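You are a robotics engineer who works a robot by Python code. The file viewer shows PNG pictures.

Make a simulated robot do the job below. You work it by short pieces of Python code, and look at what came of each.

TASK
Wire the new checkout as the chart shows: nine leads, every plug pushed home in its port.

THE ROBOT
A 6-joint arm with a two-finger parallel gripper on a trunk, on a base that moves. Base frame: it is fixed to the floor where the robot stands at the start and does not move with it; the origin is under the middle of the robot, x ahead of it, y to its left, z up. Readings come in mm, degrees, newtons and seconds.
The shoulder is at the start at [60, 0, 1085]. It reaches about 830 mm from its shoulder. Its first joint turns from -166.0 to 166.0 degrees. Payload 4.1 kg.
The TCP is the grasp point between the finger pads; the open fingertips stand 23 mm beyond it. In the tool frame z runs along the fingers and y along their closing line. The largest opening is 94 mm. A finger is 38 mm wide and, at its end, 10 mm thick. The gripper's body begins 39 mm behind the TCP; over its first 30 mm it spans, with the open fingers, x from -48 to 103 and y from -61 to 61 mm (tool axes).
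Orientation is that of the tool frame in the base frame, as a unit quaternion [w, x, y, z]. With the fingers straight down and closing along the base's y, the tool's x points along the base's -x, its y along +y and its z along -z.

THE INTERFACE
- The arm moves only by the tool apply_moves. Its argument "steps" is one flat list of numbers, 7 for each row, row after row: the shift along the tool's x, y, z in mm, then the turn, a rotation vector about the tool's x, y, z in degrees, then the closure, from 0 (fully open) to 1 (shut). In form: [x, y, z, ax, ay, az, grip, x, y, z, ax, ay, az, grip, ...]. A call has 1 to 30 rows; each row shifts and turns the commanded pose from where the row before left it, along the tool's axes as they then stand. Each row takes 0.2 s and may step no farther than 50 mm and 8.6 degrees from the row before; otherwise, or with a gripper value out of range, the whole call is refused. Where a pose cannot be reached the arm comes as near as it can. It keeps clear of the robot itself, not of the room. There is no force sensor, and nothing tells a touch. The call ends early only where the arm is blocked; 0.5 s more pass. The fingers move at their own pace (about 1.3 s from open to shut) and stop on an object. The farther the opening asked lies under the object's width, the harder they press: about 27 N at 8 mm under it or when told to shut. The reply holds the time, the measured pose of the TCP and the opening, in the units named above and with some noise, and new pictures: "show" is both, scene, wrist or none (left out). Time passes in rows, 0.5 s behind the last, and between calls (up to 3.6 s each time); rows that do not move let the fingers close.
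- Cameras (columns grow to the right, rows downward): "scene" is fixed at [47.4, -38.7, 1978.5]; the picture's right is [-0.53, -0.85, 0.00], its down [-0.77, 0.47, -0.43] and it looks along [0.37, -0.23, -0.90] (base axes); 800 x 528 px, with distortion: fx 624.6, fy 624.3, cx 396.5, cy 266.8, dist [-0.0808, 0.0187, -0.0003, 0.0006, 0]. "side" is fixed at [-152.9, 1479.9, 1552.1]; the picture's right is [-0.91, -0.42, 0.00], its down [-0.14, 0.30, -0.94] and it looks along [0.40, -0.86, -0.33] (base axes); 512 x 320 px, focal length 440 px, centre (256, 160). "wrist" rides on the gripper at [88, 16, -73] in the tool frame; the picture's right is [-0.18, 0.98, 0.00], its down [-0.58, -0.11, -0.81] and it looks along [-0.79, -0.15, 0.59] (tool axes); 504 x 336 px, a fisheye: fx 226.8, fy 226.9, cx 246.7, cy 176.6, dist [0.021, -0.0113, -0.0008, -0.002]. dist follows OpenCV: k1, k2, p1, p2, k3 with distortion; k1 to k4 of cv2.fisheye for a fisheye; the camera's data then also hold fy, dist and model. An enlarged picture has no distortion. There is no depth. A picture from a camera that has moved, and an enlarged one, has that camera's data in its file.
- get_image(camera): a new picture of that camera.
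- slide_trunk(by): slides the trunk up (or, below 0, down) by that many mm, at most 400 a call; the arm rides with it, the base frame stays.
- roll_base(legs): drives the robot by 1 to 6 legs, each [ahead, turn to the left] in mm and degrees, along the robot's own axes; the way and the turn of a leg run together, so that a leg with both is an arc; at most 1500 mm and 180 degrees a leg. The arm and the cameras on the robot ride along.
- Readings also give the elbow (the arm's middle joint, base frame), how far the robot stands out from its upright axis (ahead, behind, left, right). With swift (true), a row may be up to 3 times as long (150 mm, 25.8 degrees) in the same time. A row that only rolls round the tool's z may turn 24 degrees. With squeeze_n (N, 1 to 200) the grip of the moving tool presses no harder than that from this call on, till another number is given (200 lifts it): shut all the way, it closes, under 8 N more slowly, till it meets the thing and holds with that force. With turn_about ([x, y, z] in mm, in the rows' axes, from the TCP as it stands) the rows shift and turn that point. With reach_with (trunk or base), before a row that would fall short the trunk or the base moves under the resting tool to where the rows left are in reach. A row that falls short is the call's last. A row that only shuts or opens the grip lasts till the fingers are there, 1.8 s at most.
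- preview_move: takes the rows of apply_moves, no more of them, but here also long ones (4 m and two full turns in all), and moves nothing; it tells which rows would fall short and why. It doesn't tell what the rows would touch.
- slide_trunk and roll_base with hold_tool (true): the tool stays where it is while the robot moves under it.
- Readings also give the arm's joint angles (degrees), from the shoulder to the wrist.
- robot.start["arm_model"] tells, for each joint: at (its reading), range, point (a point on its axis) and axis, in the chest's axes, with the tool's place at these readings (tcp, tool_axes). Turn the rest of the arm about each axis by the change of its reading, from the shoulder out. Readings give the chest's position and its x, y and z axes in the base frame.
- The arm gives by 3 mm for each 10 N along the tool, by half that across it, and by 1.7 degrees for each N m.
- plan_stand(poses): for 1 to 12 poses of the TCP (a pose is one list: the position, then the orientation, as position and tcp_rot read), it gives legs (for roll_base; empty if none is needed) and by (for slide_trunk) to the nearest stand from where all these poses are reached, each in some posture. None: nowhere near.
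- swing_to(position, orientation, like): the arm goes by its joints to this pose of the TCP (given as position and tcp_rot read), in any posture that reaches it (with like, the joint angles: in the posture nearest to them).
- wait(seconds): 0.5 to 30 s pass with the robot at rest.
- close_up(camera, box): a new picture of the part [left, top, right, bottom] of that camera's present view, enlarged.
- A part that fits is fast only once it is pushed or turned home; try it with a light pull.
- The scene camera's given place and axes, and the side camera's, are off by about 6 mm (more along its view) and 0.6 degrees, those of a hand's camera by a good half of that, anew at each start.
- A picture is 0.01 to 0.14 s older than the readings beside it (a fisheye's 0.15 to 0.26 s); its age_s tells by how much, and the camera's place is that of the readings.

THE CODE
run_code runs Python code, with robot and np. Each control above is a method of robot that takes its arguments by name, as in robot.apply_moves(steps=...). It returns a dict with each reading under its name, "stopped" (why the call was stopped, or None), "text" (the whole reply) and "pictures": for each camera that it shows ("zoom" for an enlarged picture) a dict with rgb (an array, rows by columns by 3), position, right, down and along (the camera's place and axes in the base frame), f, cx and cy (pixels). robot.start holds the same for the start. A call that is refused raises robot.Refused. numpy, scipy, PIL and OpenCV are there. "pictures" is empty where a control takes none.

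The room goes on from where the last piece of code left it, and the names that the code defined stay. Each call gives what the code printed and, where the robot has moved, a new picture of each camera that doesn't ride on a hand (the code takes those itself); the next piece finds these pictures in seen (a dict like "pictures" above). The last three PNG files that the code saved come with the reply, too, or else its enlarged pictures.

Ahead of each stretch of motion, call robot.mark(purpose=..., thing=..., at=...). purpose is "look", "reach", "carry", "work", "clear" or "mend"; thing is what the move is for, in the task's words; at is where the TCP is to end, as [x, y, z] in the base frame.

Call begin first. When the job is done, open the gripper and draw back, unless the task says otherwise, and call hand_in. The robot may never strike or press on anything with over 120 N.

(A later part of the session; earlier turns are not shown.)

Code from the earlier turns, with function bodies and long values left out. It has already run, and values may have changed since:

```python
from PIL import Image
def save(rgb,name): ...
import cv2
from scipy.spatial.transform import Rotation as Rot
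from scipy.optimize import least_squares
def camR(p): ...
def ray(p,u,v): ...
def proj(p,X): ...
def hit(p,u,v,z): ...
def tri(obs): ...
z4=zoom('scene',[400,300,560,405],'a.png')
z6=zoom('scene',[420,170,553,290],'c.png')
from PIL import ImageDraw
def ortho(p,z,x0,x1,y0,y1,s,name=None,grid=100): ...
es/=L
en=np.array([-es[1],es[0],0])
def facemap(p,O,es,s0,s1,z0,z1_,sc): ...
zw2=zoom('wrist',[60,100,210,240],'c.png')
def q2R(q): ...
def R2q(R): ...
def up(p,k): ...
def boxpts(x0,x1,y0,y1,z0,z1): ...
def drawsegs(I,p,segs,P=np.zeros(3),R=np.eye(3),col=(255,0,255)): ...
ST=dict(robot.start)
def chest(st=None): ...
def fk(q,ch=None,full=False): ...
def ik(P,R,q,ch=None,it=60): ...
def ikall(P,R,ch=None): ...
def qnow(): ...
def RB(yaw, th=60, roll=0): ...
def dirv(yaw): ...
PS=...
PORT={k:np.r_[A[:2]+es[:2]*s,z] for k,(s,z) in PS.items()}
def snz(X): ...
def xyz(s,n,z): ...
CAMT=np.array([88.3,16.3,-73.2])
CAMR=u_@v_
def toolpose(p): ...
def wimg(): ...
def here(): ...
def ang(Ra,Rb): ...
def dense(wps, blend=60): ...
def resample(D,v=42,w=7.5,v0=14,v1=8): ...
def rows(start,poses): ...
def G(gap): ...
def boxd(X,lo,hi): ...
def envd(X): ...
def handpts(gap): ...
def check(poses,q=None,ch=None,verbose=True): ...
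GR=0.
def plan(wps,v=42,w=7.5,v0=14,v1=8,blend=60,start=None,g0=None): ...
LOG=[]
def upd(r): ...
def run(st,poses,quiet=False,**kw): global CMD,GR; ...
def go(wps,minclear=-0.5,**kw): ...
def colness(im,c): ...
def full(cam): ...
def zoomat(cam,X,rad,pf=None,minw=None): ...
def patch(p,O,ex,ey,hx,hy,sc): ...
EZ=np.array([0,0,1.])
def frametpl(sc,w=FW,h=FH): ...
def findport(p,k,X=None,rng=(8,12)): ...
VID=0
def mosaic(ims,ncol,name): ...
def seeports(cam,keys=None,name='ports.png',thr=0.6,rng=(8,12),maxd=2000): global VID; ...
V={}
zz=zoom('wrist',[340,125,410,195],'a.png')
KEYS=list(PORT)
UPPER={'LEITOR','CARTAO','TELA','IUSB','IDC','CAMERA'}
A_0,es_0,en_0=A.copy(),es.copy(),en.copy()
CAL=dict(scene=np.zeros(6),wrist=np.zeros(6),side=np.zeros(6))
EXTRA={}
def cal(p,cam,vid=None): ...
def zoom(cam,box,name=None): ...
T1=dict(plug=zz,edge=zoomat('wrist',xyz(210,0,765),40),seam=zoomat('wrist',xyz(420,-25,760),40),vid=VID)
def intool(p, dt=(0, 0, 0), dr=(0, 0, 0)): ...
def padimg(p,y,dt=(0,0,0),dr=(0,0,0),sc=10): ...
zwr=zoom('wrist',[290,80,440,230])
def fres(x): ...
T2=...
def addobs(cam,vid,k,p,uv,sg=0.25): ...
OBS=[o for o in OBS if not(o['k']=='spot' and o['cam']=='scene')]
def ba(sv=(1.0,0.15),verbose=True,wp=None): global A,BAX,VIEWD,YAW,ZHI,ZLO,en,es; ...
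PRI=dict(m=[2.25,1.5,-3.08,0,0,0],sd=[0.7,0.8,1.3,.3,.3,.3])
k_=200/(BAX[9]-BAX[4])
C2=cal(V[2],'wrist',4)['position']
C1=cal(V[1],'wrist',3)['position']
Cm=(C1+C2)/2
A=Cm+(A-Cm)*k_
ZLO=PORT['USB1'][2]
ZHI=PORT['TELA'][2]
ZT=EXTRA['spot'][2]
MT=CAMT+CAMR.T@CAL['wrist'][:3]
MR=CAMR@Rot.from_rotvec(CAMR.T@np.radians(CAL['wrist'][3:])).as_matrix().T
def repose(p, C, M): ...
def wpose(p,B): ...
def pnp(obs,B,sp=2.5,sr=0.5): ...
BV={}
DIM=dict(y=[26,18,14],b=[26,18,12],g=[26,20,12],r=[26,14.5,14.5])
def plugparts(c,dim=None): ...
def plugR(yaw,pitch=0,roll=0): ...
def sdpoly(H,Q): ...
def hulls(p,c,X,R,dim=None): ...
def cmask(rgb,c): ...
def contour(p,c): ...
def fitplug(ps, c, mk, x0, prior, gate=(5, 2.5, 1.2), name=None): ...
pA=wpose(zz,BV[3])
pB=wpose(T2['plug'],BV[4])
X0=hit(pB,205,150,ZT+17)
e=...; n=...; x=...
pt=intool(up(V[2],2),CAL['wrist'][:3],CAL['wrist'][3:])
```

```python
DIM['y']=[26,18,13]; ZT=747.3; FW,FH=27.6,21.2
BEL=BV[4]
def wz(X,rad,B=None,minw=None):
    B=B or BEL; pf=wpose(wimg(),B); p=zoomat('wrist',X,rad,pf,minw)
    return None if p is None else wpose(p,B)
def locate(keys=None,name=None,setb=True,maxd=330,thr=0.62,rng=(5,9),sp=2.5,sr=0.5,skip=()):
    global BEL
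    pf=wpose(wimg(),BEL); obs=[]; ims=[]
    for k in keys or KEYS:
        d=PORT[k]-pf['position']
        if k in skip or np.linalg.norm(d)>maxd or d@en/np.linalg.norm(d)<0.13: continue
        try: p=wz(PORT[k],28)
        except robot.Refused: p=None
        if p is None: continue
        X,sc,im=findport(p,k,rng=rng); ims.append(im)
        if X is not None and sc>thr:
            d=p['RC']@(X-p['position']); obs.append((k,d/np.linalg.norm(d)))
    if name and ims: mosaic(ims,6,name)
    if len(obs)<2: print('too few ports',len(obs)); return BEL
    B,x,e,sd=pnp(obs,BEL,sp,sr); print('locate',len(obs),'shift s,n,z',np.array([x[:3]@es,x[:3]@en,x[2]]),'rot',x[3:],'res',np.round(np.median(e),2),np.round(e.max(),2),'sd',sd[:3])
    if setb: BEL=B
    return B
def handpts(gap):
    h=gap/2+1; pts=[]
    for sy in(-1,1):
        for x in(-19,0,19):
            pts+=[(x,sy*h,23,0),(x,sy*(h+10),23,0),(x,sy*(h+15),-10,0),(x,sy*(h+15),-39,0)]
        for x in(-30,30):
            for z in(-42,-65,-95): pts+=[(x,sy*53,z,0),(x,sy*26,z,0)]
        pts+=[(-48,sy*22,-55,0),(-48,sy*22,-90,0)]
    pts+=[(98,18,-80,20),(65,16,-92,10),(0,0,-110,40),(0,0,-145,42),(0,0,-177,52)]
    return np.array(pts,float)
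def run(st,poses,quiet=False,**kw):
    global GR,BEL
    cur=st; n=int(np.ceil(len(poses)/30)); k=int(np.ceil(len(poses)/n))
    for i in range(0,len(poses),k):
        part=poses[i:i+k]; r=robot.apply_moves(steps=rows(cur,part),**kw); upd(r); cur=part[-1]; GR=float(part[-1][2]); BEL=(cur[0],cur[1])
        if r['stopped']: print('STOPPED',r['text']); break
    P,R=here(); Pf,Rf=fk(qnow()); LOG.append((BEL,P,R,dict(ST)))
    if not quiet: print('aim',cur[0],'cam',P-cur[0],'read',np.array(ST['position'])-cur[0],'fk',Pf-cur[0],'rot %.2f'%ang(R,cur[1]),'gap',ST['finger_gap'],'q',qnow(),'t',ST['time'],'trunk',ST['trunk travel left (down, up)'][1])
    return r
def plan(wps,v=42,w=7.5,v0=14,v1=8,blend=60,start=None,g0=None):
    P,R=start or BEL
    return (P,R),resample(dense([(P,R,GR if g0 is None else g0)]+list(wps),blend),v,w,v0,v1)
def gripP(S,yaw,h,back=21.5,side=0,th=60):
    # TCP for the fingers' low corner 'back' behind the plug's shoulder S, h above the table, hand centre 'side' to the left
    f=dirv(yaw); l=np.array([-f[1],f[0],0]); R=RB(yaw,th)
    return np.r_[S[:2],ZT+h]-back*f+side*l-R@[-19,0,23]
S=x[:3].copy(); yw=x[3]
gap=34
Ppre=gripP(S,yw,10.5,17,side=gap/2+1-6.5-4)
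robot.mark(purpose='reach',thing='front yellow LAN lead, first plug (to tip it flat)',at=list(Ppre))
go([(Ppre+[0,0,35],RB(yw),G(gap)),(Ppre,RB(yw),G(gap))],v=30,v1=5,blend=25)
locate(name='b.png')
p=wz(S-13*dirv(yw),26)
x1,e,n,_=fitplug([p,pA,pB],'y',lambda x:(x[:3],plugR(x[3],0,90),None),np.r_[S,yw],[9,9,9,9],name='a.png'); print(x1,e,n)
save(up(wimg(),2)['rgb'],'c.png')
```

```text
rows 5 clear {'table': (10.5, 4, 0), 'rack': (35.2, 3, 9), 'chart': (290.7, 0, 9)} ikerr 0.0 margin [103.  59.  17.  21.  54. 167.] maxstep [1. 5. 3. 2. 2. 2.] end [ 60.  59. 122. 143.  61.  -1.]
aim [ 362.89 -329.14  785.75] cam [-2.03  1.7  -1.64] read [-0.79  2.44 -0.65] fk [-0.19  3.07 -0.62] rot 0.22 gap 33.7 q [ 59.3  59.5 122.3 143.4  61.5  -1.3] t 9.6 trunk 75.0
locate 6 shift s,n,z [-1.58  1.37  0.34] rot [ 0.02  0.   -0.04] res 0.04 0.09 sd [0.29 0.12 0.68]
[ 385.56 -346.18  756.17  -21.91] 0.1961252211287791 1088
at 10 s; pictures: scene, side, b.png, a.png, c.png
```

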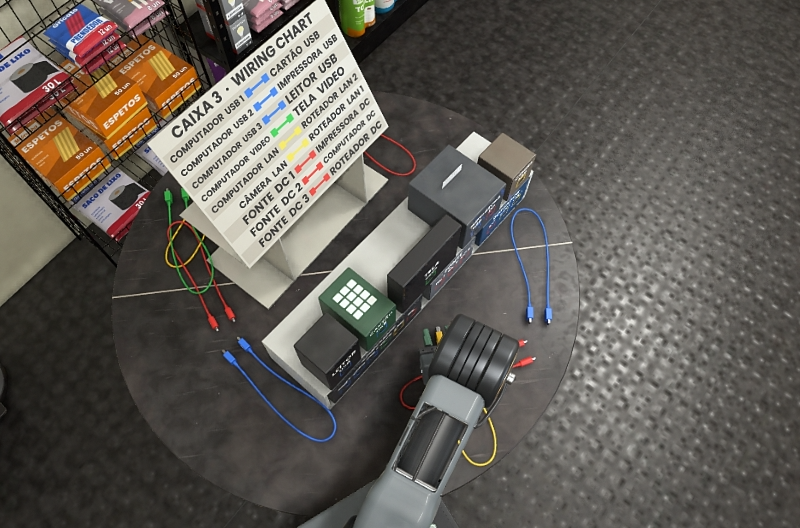

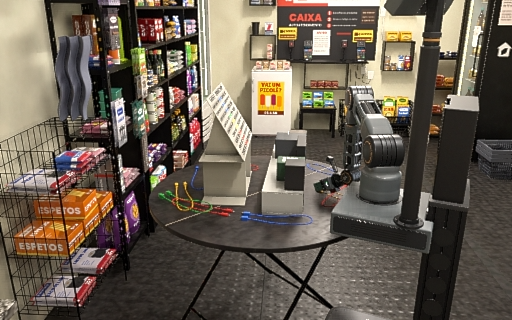

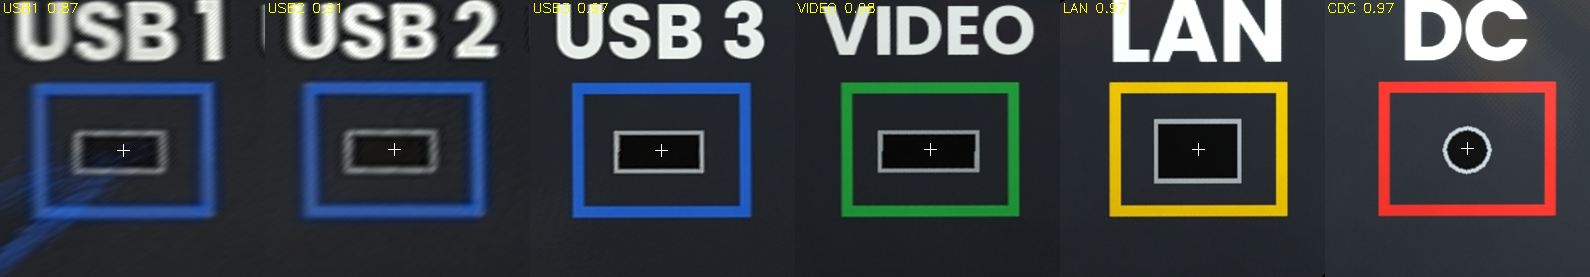

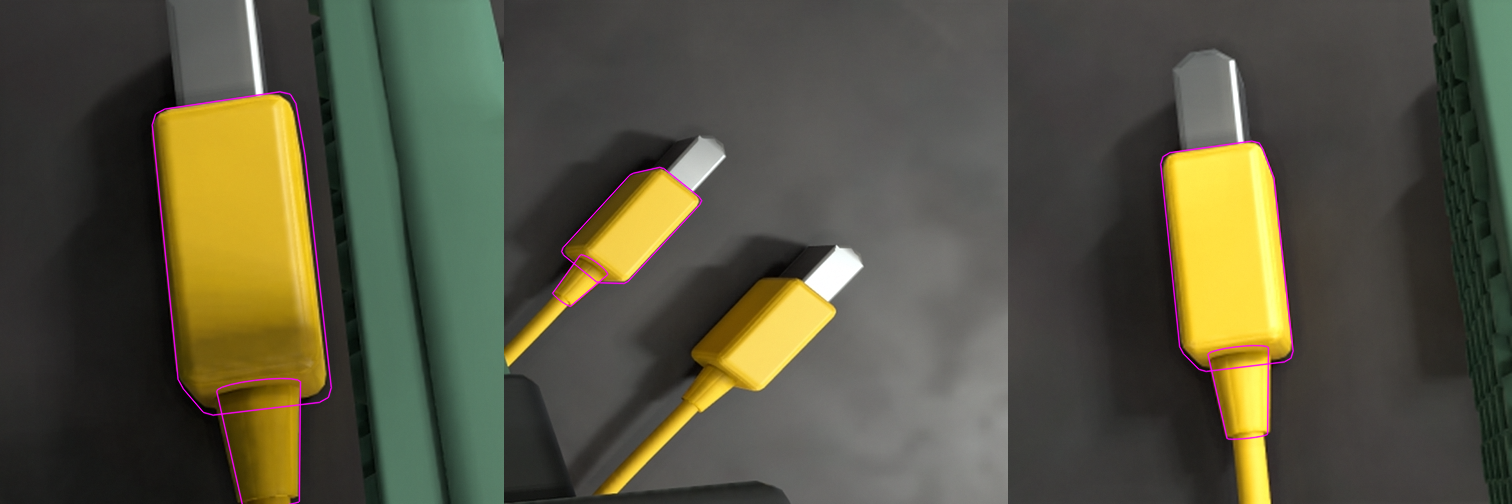

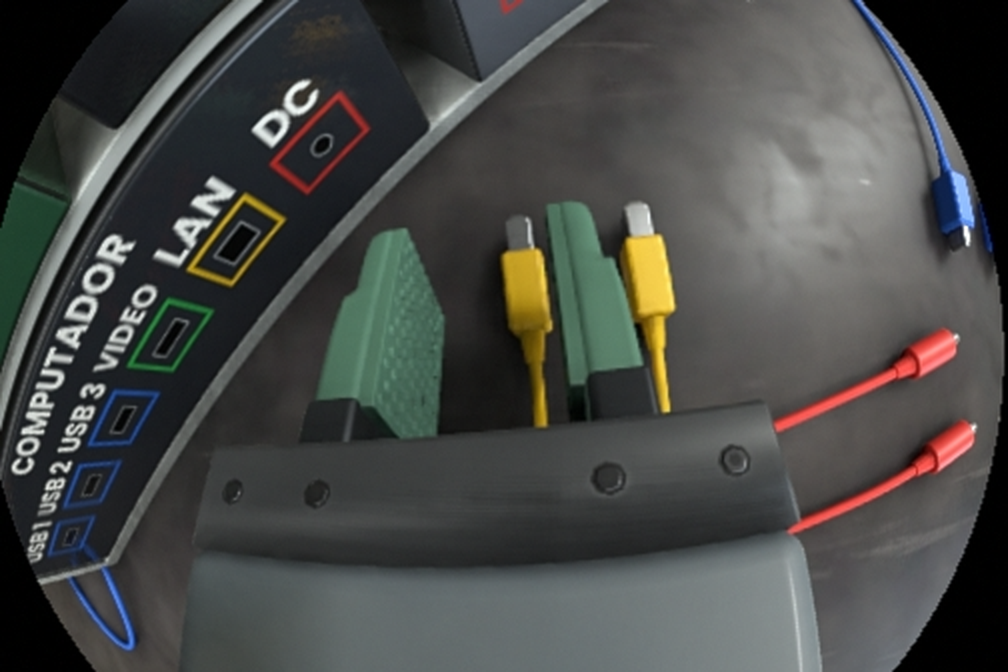

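```python
pC=p
x2,e,n,_=fitplug([pC,pA,pB],'y',lambda x:(x[:3],plugR(x[3],0,90),x[4:7]),np.r_[S,yw,26,18,13],[9,9,9,9,3,3,3]); print(x2,e,n)
l=dirv(yw+90)
robot.mark(purpose='work',thing='tip the yellow plug onto its flat side',at=list(BEL[0]+18*l+[0,0,9]))
go([(BEL[0]+18*l+[0,0,9],BEL[1],G(gap))],v=6,v0=6,v1=5)
save(up(wimg(),2)['rgb'],'c.png')
```

```text
[ 385.42 -346.08  756.72  -21.81   25.6    17.78   12.79] 0.17172910738578037 1088
rows 4 clear {'table': (13.1, 0, 27), 'rack': (22.2, 3, 9), 'chart': (290.5, 3, 9)} ikerr 0.0 margin [105.  59.  22.  18.  53. 170.] maxstep [1. 0. 1. 1. 0. 0.] end [ 57.  57. 125. 146.  62.  -2.]
aim [ 370.42 -310.52  795.09] cam [-2.16 -1.06 -1.09] read [-1.32 -1.48 -0.29] fk [-0.86 -0.63 -0.76] rot 0.18 gap 33.7 q [ 56.7  57.6 125.  146.3  62.2  -1.8] t 10.7 trunk 75.0
at 11 s; pictures: scene, side, c.png
```

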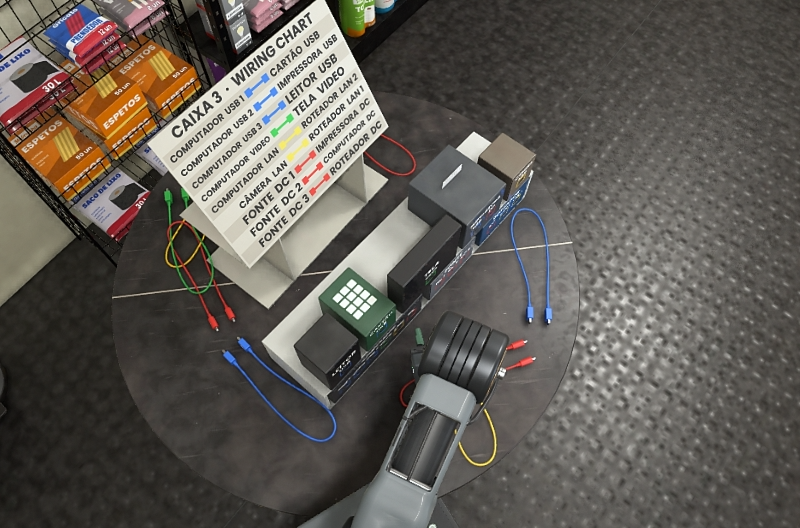

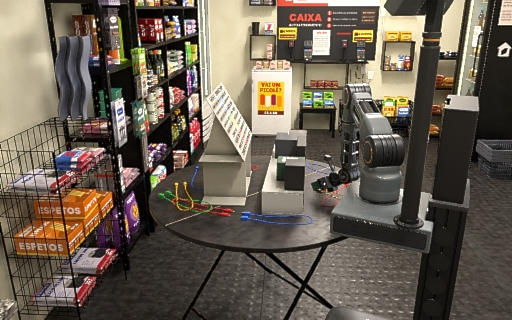

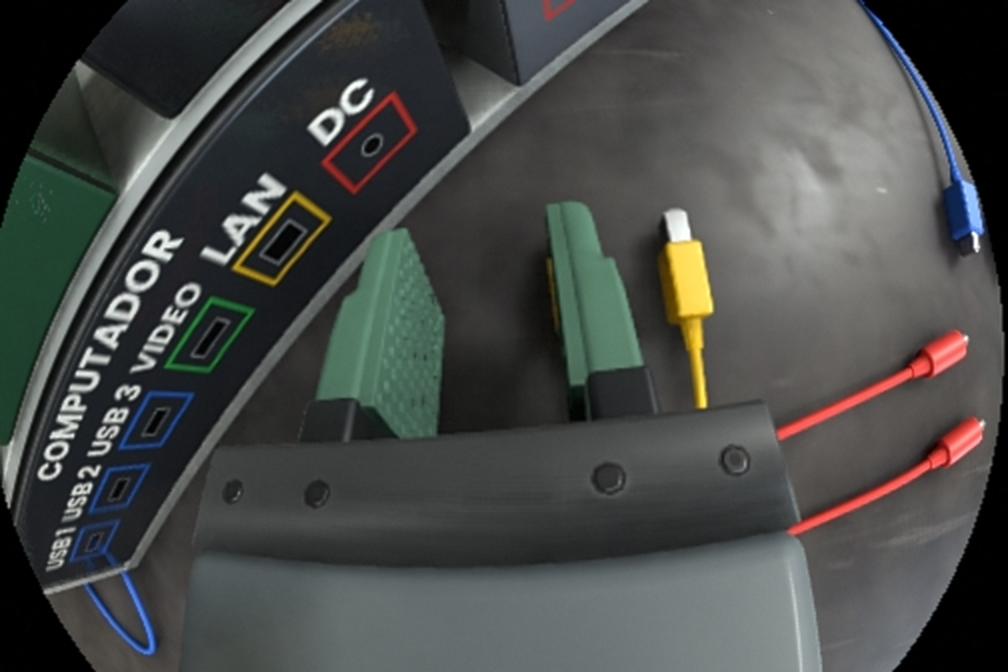

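```python
locate()
pz=up(zoom('side',[300,172,343,199]),2); save(pz['rgb'],'a.png')
p=wz(S-13*dirv(yw),30); I=Image.fromarray(p['rgb']); d=ImageDraw.Draw(I)
for H in hulls(p,'y',x2[:3],plugR(x2[3],0,90),x2[4:7]): d.polygon([tuple(h) for h in H],outline=(255,0,255))
I.save('b.png')
```

```text
locate 6 shift s,n,z [ 3.46 -1.34 -3.32] rot [-0.04  0.14  0.  ] res 0.03 0.06 sd [0.24 0.1  0.6 ]
at 11 s; pictures: a.png, b.png
```

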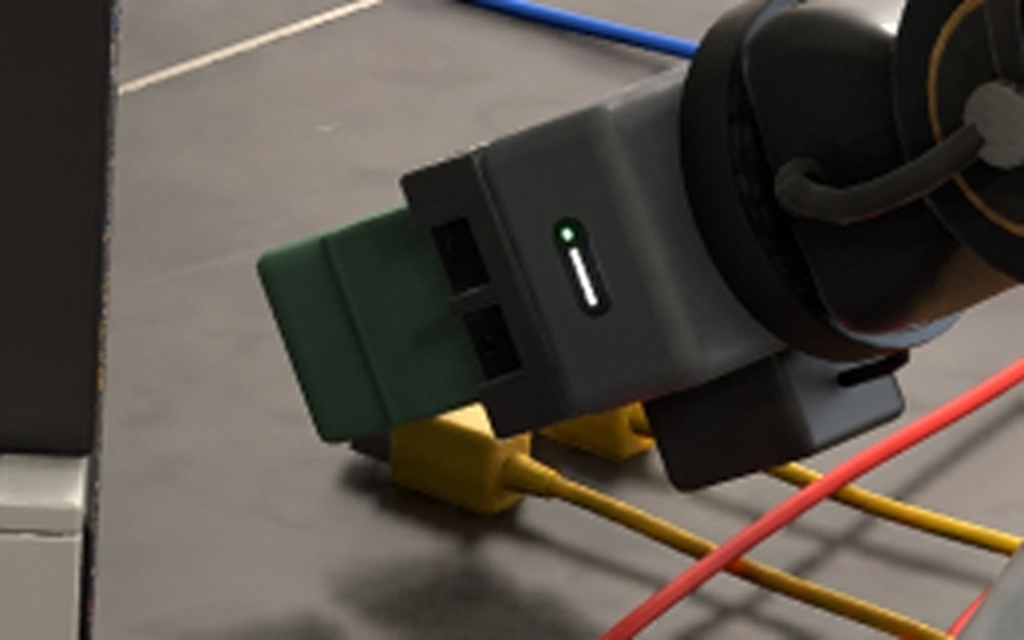

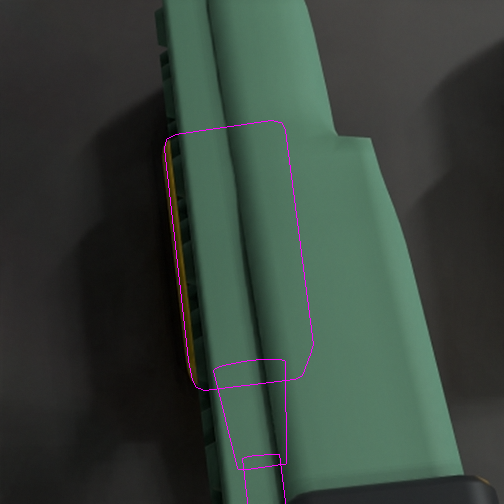

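```python
for i in range(2):
    r=robot.wait(seconds=0.5); upd(r); print(ST['position'],qnow(),here()[0],fk(qnow())[0],BEL[0])
    locate()
print(ST['text'])
```

```text
[369.2, -312.2, 794.5] [ 56.7  57.7 124.9 146.2  62.2  -1.8] [ 368.4  -311.74  793.71] [ 369.87 -311.14  793.75] [ 370.23 -314.23  791.77]
locate 6 shift s,n,z [-1.77  0.69  1.58] rot [ 0.05 -0.05 -0.  ] res 0.04 0.05 sd [0.23 0.1  0.6 ]
[369.2, -312.2, 794.6] [ 56.7  57.7 124.9 146.2  62.2  -1.8] [ 368.41 -311.84  793.71] [ 369.87 -311.17  793.78] [ 370.33 -312.34  793.35]
locate 6 shift s,n,z [ 0.12 -0.05 -0.01] rot [-0.   -0.   -0.01] res 0.05 0.07 sd [0.23 0.1  0.6 ]
time: 11.7
position: [369.2, -312.2, 794.6]
tcp_rot: [0.096, 0.85, -0.165, 0.491]
finger_gap: 33.7
joint angles: [56.7, 57.7, 0.0, 124.9, 146.2, 62.2, -1.8]
elbow: [214.1, -235.2, 1221.8]
trunk travel left (down, up): [-515.0, 75.0]
robot x, y, heading: [-1.3, -0.3, -0.2]
stands out: [406.0, 255.0, 268.0, 349.0]
chest position: [0.8, 0.8, 1084.0]
chest axes: [[1.0, 0.0, 0.0], [0.0, 1.0, 0.0], [0.0, 0.0, 1.0]]
at 12 s; pictures: scene, side, 256_zoom.png, 259_zoom.png, 262_zoom.png
```

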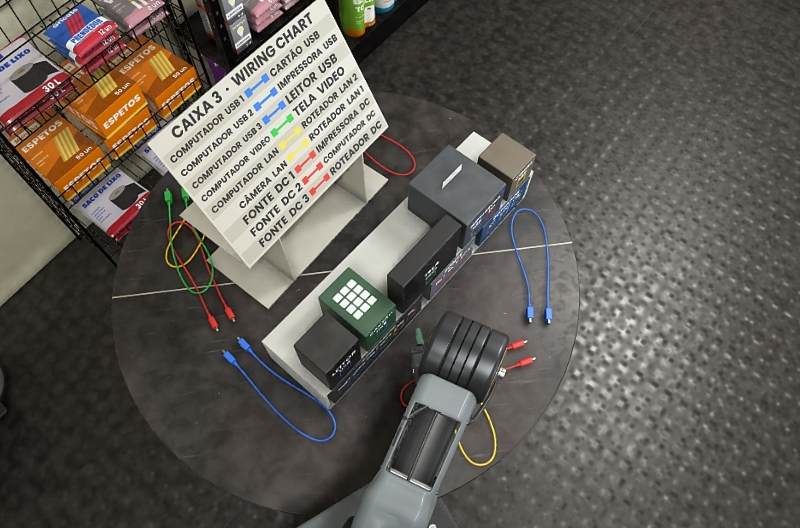

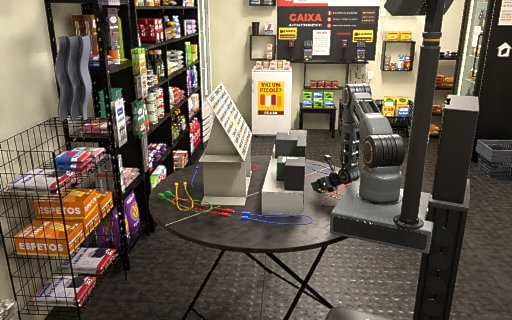

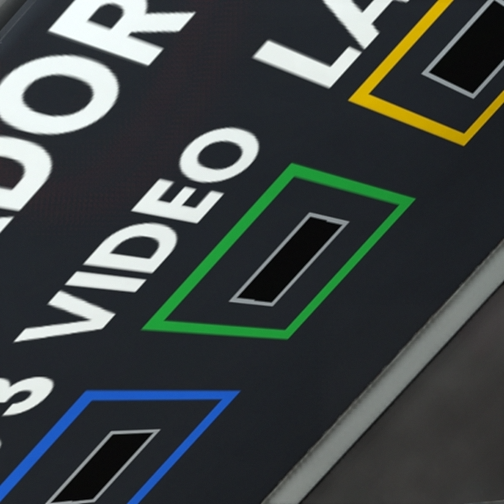

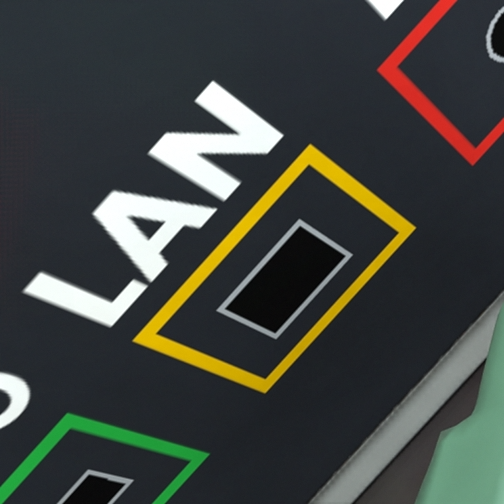

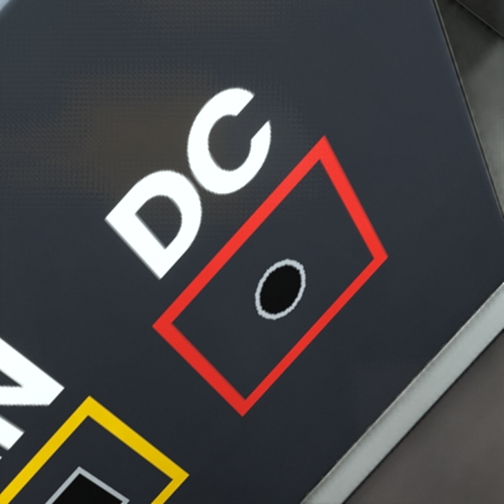

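```python
pz=up(zoom('side',[305,178,333,196]),2)
pz0=zoom('side',[300,172,343,199])
def shifted(p,du,dv):
    q=dict(p); q['cx']=p['cx']+du; q['cy']=p['cy']+dv; return q
pz=up(pz0,2.5); R_=plugR(x2[3],0,90)
tail=proj(pz,x2[:3]+R_@[-35.6,0,0])[0]; duv=np.array([556,485])*1.25-tail; print(duv)
q=shifted(pz,*duv); I=Image.fromarray(q['rgb']); d=ImageDraw.Draw(I)
drawsegs(I,q,boxpts(-26,0,-9,9,-6.5,6.5),x2[:3],R_,(0,255,255))
for y0,y1 in((-29,-19),(19,29)): drawsegs(I,q,boxpts(-19,19,y0,y1,-5,23),*BEL)
drawsegs(I,q,boxpts(-30,30,-52,52,-95,-39),*BEL,(255,128,0))
I.save('a.png')
```

```text
[33.93 27.89]
at 12 s; pictures: a.png
```

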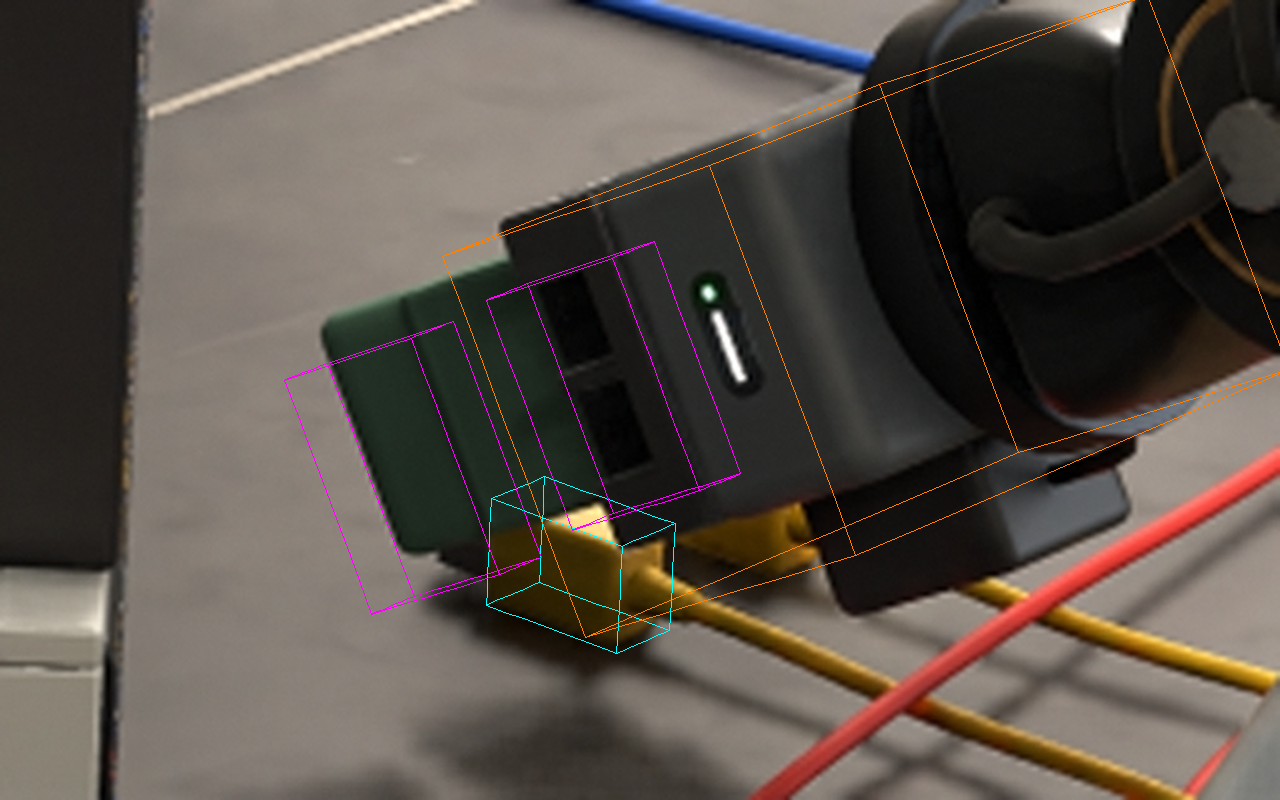

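```python
pw=up(wpose(wimg(),BEL),2); I=Image.fromarray(pw['rgb'])
drawsegs(I,pw,boxpts(-26,0,-9,9,-6.5,6.5),x2[:3],R_,(0,255,255))
for y0,y1 in((-31,-21),(21,31)): drawsegs(I,pw,boxpts(-19,19,y0,y1,-5,23),*BEL)
I.crop((250,130,750,470)).resize((1000,680),Image.LANCZOS).save('a.png')
pz=up(zoom('side',[280,165,366,219]),2.5); q=shifted(pz,17,14); I=Image.fromarray(q['rgb'])
drawsegs(I,q,boxpts(-26,0,-9,9,-6.5,6.5),x2[:3],R_,(0,255,255))
drawsegs(I,q,[(xyz(2,0,ZT),xyz(668,0,ZT)),(xyz(2,0,ZT),xyz(2,0,ZT+105)),(xyz(2,0,ZT),xyz(2,100,ZT))],col=(0,255,0))
for y0,y1 in((-29,-19),): drawsegs(I,q,boxpts(-19,19,y0,y1,-5,23),*BEL)
I.save('b.png')
```

```text
at 12 s; pictures: a.png, b.png
```

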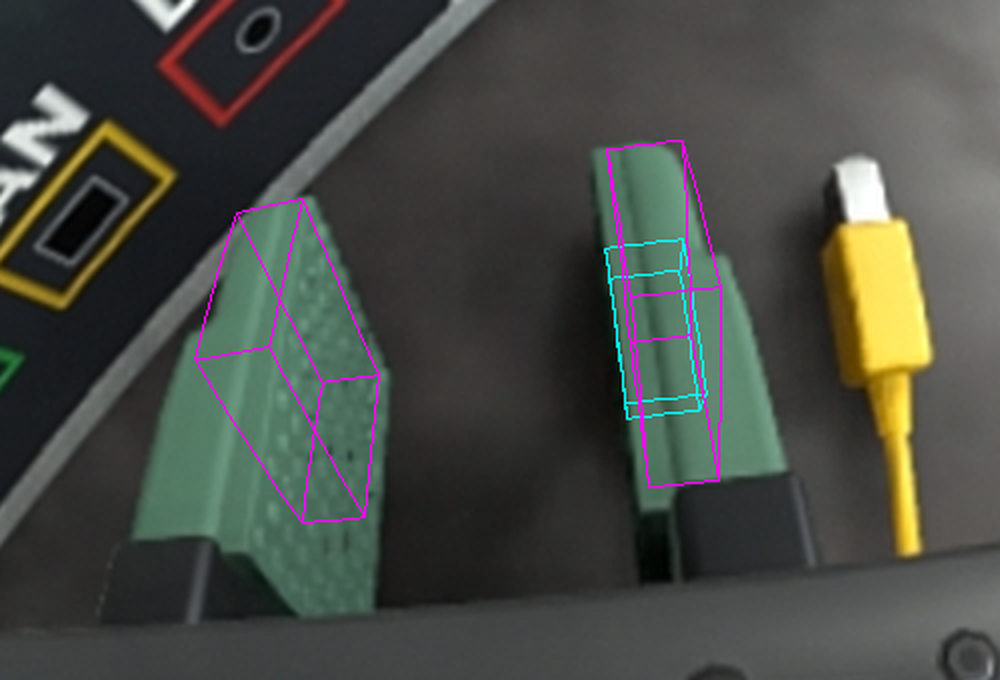

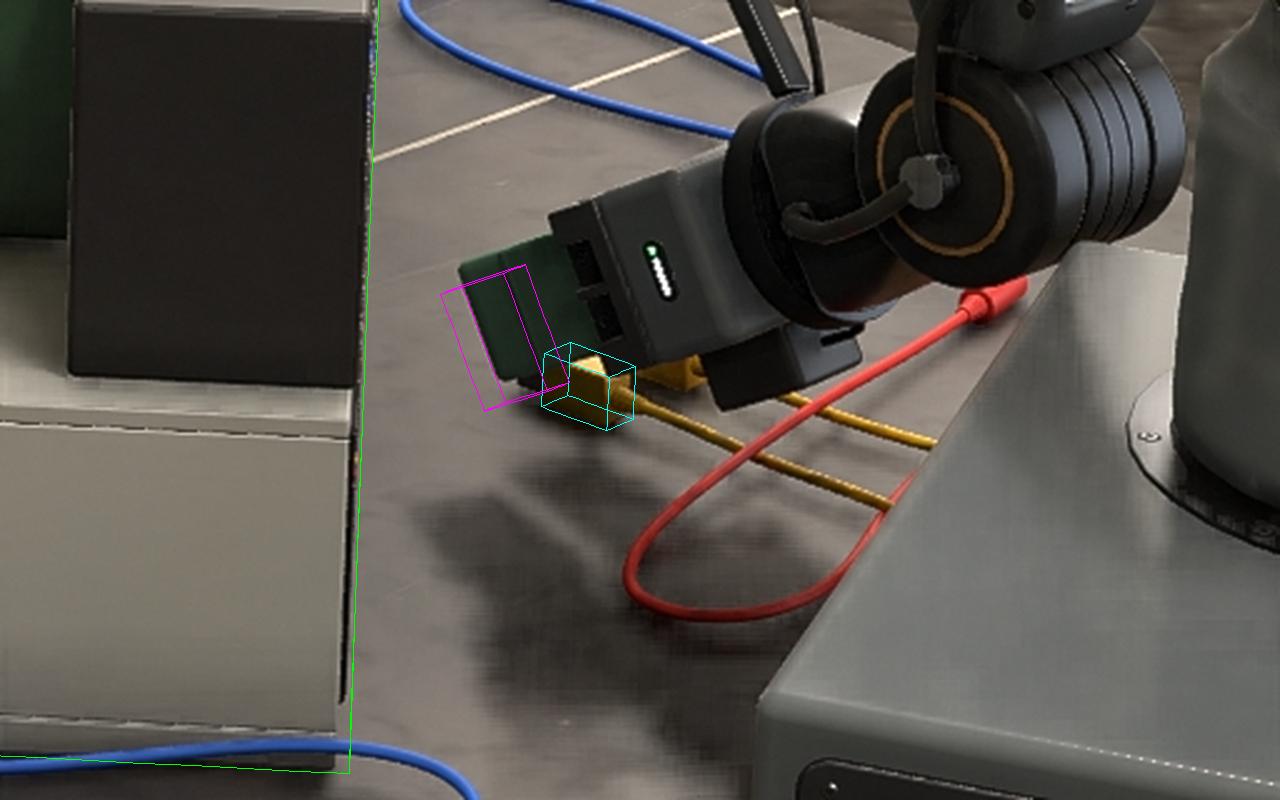

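```python
fl2=zoom('wrist',[160,105,240,185]); fr2=zoom('wrist',[255,90,335,170])
mosaic([up(fl2,1.5)['rgb'],up(fr2,1.5)['rgb']],2,'a.png')
mosaic([up(zw2,1.5)['rgb'],up(zwr,1.5)['rgb']],2,'b.png')
```

```text
at 12 s; pictures: a.png, b.png
```

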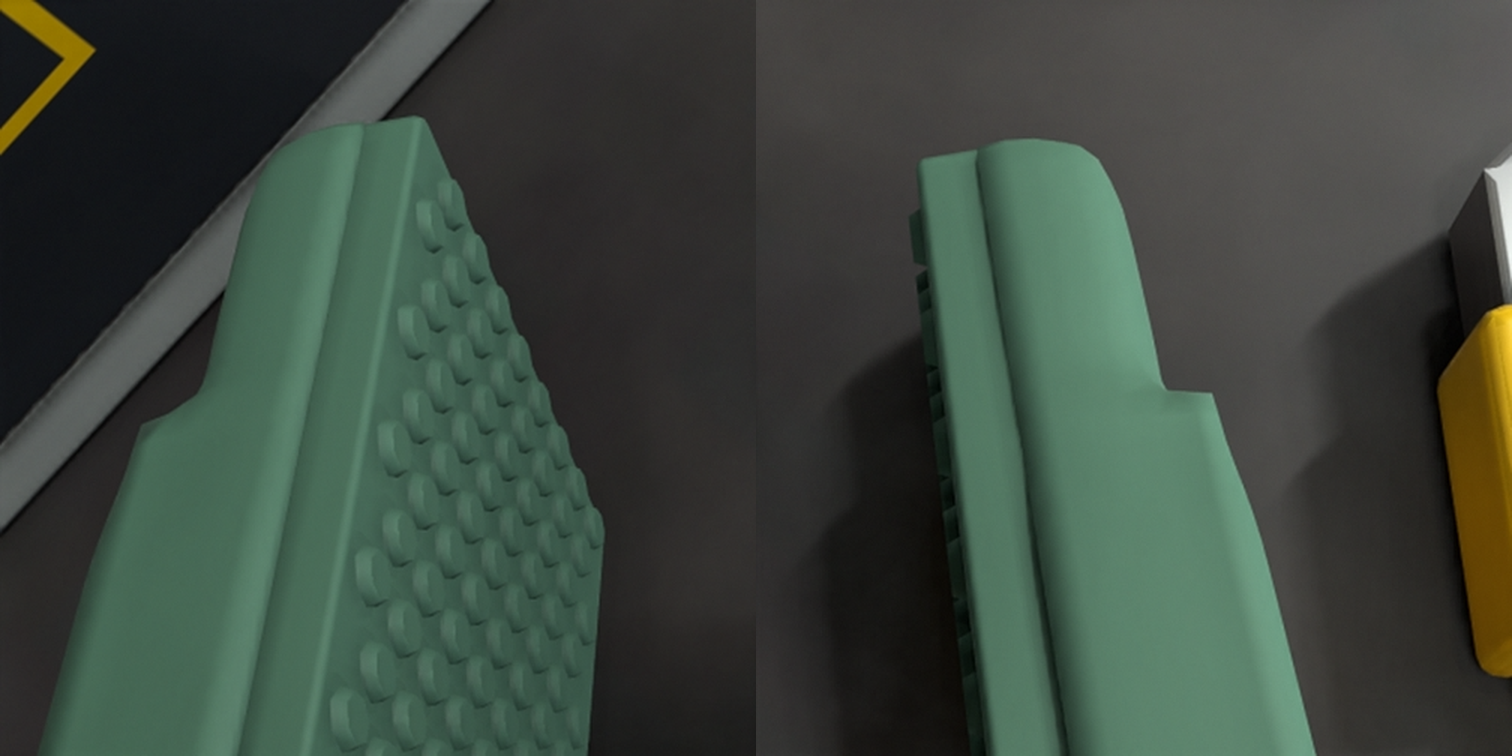

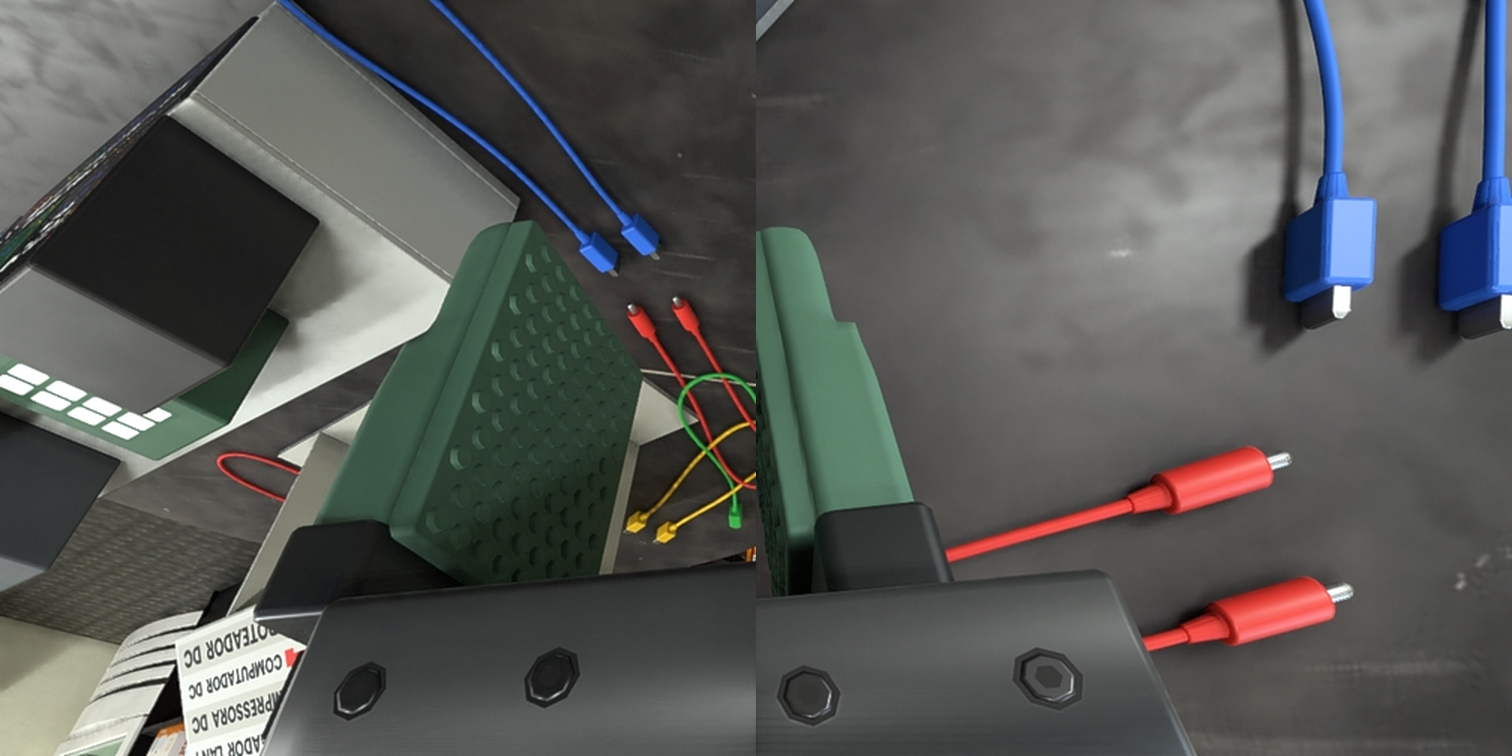

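```python
def h(u,v): return ((u+.5)/1.5-.5,(v+.5)/1.5-.5)
FO=[(fl2,33.7,-1,'t',h(423,118)),(fl2,33.7,-1,'b',h(604,520)),(fl2,33.7,-1,'s',h(141,425)),(fr2,33.7,1,'t',h(164,159)),(fr2,33.7,1,'s',h(456,394)),
    (zw2,94,-1,'t',h(531,223)),(zw2,94,-1,'b',h(642,372)),(zw2,94,-1,'s',h(400,346)),(zwr,94,1,'t',(107,137)),(zwr,94,1,'b',(87,250)),(zwr,94,1,'s',(211,196))]
def fres(x):
    out=[]
    for p,g,sy,k,uv in FO:
        X={'t':[x[3],sy*(g/2+x[4]),22.7],'b':[-x[3],sy*(g/2+x[4]),22.7],'s':[x[8],sy*(g/2+x[9]),x[10]]}[k]
        q=intool(p,x[:3],x[5:8]); out+=list((proj(q,X)[0]-uv)/(1.5*p['f']/700))
    return np.r_[out,(x[5:8]-CAL['wrist'][3:])/0.15]
s=least_squares(fres,[0,0,0,18,1,0,0,0,18,14,5]); print(s.x,s.fun,np.sqrt(np.diag(np.linalg.inv(s.jac.T@s.jac))),'cam in tool',CAMT+CAMR.T@s.x[:3], 'old',MT)
```

```text
[ 1.87 -0.36  5.84 17.72  1.01  0.06 -0.25  0.49 18.67 13.15 -0.38] [ 0.14 -0.23 -1.59 -0.57 -0.82  1.35 -0.92  0.54 -0.66  0.87  2.11 -1.3  -1.54 -1.31  0.95 -0.69 -0.16 -0.42  1.81  3.29  0.46 -1.42 -0.22  0.66  2.1 ] [0.31 0.36 0.72 0.17 0.22 0.15 0.13 0.08 0.53 0.27 0.57] cam in tool [ 83.54  17.31 -69.46] old [ 89.46  18.79 -76.01]
at 12 s; pictures: none, as the robot has not moved
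```

```python
FIT=s.x.copy()
def addview():
    global VID; VID+=1; pf=wimg(); n=0
    for k in KEYS:
        d=PORT[k]-(BEL[0]+BEL[1]@MT)
        if np.linalg.norm(d)>330 or d@en/np.linalg.norm(d)<0.13: continue
        p=wz(PORT[k],28)
        if p is None: continue
        X,sc,im=findport(p,k,rng=(5,9))
        if X is not None and sc>0.8:
            dc=p['RC']@(X-p['position']); dc/=np.linalg.norm(dc); OBS.append(dict(cam='wrist',vid=VID,k=k,o=np.array(pf['position']),d=camR(pf).T@dc,R=camR(pf))); n+=1
    return n
print(addview())
SV={3:(2.5,0.3),4:(2.5,0.3)}
def ba(verbose=True):
    global A,es,en,YAW,ZLO,ZHI,BAX,VIEWD,MT,MR
    ex=list(EXTRA); vids=sorted({o['vid'] for o in OBS}); vi={v:i for i,v in enumerate(vids)}; n0=40
    x0=np.r_[4,18.3,790,882,[PS[k][0] for k in KEYS],np.zeros(18),np.array([EXTRA[k] for k in ex]).ravel(),np.zeros(6*len(vids))]
    O=np.array([o['o'] for o in OBS]); D=np.array([o['d'] for o in OBS]); RC=np.array([o['R'] for o in OBS])
    ci=np.array([['scene','wrist','side'].index(o['cam']) for o in OBS]); li=np.array([(KEYS+ex).index(o['k']) for o in OBS]); vv=np.array([vi[o['vid']] for o in OBS])
    sg=np.array([o.get('sg',0.15) for o in OBS]); Dc=np.einsum('nij,nj->ni',RC,D); isup=np.array([k in UPPER for k in KEYS])
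    svv=np.array([[SV.get(v,(1,.15))[0]]*3+[SV.get(v,(1,.15))[1]]*3 for v in vids])
    def marks(x):
        e_n=dirv(x[1]); e_s=np.array([e_n[1],-e_n[0],0]); Ao=A_0*[1,1,0]+x[0]*en_0
        return np.vstack([Ao+x[4:22,None]*e_s+np.where(isup,x[3],x[2])[:,None]*EZ,x[n0:n0+3*len(ex)].reshape(-1,3)]),Ao,e_s,e_n
    d0=np.linalg.norm(marks(x0)[0][li]-O,axis=1); wt=np.ones(len(OBS))
    pm=np.zeros((3,6)); psd=np.array([[5,5,9,.5,.5,.5]]*3,float); pm[1]=PRI['m']; psd[1]=PRI['sd']
    def res(x,raw=False):
        X=marks(x)[0]; c=x[22:40].reshape(3,6); vd=x[n0+3*len(ex):].reshape(-1,6); t=c[ci,:3]+vd[vv,:3]; r=np.radians(c[ci,3:]+vd[vv,3:])
        Y=np.einsum('nij,nj->ni',RC,X[li]-O)-t; d=Dc+np.cross(r,Dc); d/=np.linalg.norm(d,axis=1)[:,None]
        e=np.cross(Y/np.linalg.norm(Y,axis=1)[:,None],d)*d0[:,None]
        if raw: return np.linalg.norm(e,axis=1)
        e=e*(wt/np.hypot(sg,d0*1.2e-4))[:,None]
        return np.r_[e.ravel(),((c-pm)/psd).ravel(),(vd/svv).ravel(),(x[9]-x[4]-200)/0.1]
    x=x0
    for it in range(3):
        s=least_squares(res,x,method='lm'); x=s.x; wt=1/np.sqrt(1+(res(x,True)/np.hypot(sg,d0*1.2e-4)/2.5)**2)
    BAX=x; X,Ao,e_s,e_n=marks(x); A=Ao+[0,0,742]; es,en=e_s,e_n; YAW,ZLO,ZHI=x[1:4]
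    for i,k in enumerate(KEYS): PORT[k]=X[i]
    for i,k in enumerate(ex): EXTRA[k]=X[18+i]
    for i,c in enumerate(['scene','wrist','side']): CAL[c]=x[22+6*i:28+6*i]
    VIEWD={v:x[n0+3*len(ex):].reshape(-1,6)[vi[v]] for v in vids}
    MT=CAMT+CAMR.T@CAL['wrist'][:3]; MR=CAMR@Rot.from_rotvec(CAMR.T@np.radians(CAL['wrist'][3:])).as_matrix().T
    sd=np.sqrt(np.diag(np.linalg.pinv(s.jac.T@s.jac))); e=res(x,True)
    if verbose:
        print('n,yaw,zlo,zhi',x[:4],'sd',sd[:4]); print('s',x[4:22]); print('cal',CAL,'MT',MT); print('extra',EXTRA)
        for v in vids: print(v,OBS[list(vv).index(vi[v])]['cam'],VIEWD[v],'res %.2f max %.2f'%(e[vv==vi[v]].mean(),e[vv==vi[v]].max()))
PRI=dict(m=np.r_[FIT[:3],FIT[5:8]],sd=[0.2,0.2,0.4,.15,.15,.08])
ba()
BEL=here(); locate(); print(BEL[0],ST['position'])
for vid,v in((3,V[1]),(4,V[2])):
    BV[vid],x,e,sd=pnp([(o['k'],o['R']@o['d']) for o in OBS if o['vid']==vid and o['k'] in PORT],toolpose(v)); print(BV[vid][0],x)
pA=wpose(zz,BV[3]); pB=wpose(T2['plug'],BV[4])
X0=hit(pB,205,150,ZLO-33); X0[2]=ZLO-41
x2,e,n,_=fitplug([pA,pB],'y',lambda x:(x[:3],plugR(x[3],0,90),x[4:7]),np.r_[X0,-22,26,18,13],[9,9,9,9,3,3,3],name='a.png'); print(x2,e,n,ZLO-x2[2])
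```

```text
6
n,yaw,zlo,zhi [  5.97  17.86 789.01 881.04] sd [1.07 0.15 1.01 1.01]
s [ 48.51  88.57 128.63 168.62 208.6  248.5  341.64 383.62 425.58 521.56 568.48 615.64  58.66 158.78 303.82 448.64 498.72 605.73]
cal {'scene': array([-5.54, -2.57, -9.81,  0.26, -0.07, -0.5 ]), 'wrist': array([ 1.88, -0.36,  5.85,  0.07, -0.3 ,  0.49]), 'side': array([0., 0., 0., 0., 0., 0.])} MT [ 83.53  17.33 -69.45]
extra {'spot': array([ 456.44, -514.67,  740.78]), 'y1tail': array([ 353.38, -332.1 ,  747.58])}
1 scene [-0.22 -0.1  -0.12  0.02 -0.01 -0.04] res 0.06 max 0.15
3 wrist [ 0.54 -1.08  0.39  0.24 -0.27 -0.04] res 0.05 max 0.10
4 wrist [ 1.    1.37 -1.1  -0.14  0.09  0.12] res 0.07 max 0.37
5 wrist [ 0.13  0.01  0.17 -0.02 -0.   -0.03] res 0.04 max 0.06
locate 6 shift s,n,z [ 0.06  0.   -0.26] rot [0.03 0.02 0.06] res 0.04 0.05 sd [0.23 0.1  0.62]
[ 368.43 -311.9   793.45] [369.2, -312.2, 794.6]
[ 323.82 -226.84  930.53] [ 1.38  0.5  -0.45  0.34 -0.15 -0.01]
[ 346.09 -332.6   878.52] [-2.15 -0.31  0.71 -0.    0.19 -0.1 ]
[ 386.49 -345.61  747.82  -22.26   25.9    16.64   13.15] 0.16089251260417303 614 41.18793750913733
at 12 s; pictures: a.png
```

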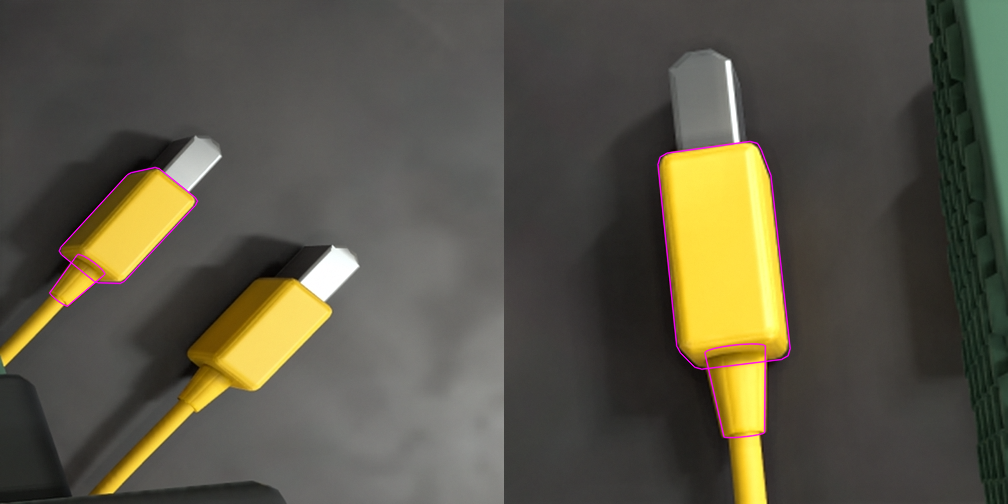

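```python
ZT=739.7; DIM['y']=[26,17,13]
def go(wps,minclear=-0.5,settle=2,**kw):
    rk={k:kw.pop(k) for k in('squeeze_n',) if k in kw}
    st,poses=plan(wps,**kw); qs,worst,mar,emax=check(poses)
    assert mar>0.5 and emax<1, 'posture'
    assert min(v[0] for v in worst.values())>minclear, 'clearance'
    return run(st,poses+[poses[-1]]*settle,**rk)
S=x2[:3].copy(); yw=x2[3]; l=dirv(yw+90)
Ppre=gripP(S,yw,9.5,16,side=gap/2-6.5-4)
robot.mark(purpose='mend',thing='tip the yellow plug onto its flat side (first sweep passed over it)',at=list(Ppre+21*l+[0,0,8]))
go([(Ppre+[0,0,14]-1*l,RB(yw),G(gap),7),(Ppre-1*l+[0,0,-0.5],RB(yw),G(gap),2),(Ppre+21*l+[0,0,8],RB(yw),G(gap))],v=7,v0=7,v1=5)
save(up(wimg(),2)['rgb'],'c.png')
```

```text
rows 8 clear {'table': (10.5, 4, 0), 'rack': (21.5, 7, 9), 'chart': (294.2, 7, 9)} ikerr 0.0 margin [105.  57.  23.  17.  52. 170.] maxstep [1. 1. 1. 1. 1. 0.] end [ 56.  59. 124. 147.  63.  -2.]
aim [ 372.45 -310.16  785.15] cam [0.82 0.54 0.08] read [0.95 0.86 0.45] fk [1.36 1.93 0.39] rot 0.20 gap 33.7 q [ 55.7  59.3 124.  147.5  62.8  -2.1] t 13.8 trunk 75.0
at 14 s; pictures: scene, side, c.png
```

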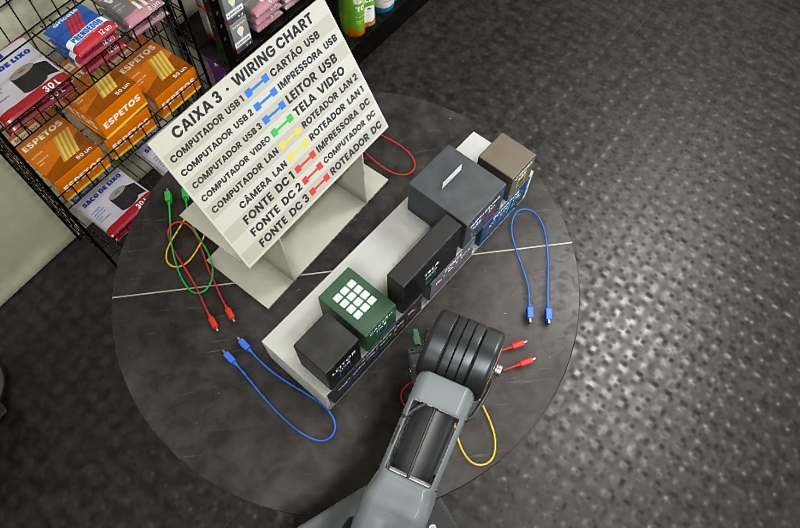

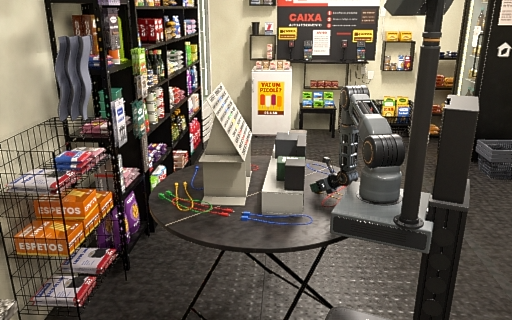

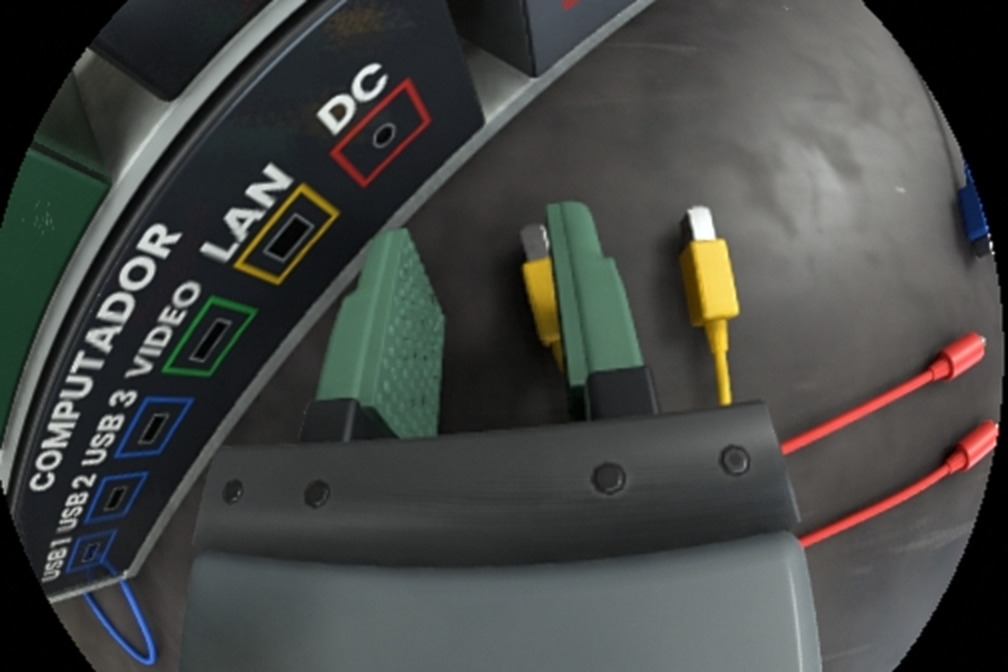

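```python
locate()
p=wz(S-10*dirv(yw)+12*l,32); pz=up(zoom('side',[305,178,333,196]),1.5); pz['rgb']=pz['rgb'][:504]
mosaic([p['rgb'],up(zoom('side',[300,172,343,199]),1.575)['rgb']],2,'a.png')
```

```text
locate 6 shift s,n,z [-1.41  0.98  0.03] rot [-0.01 -0.    0.19] res 0.02 0.04 sd [0.21 0.1  0.57]
at 14 s; pictures: a.png
```

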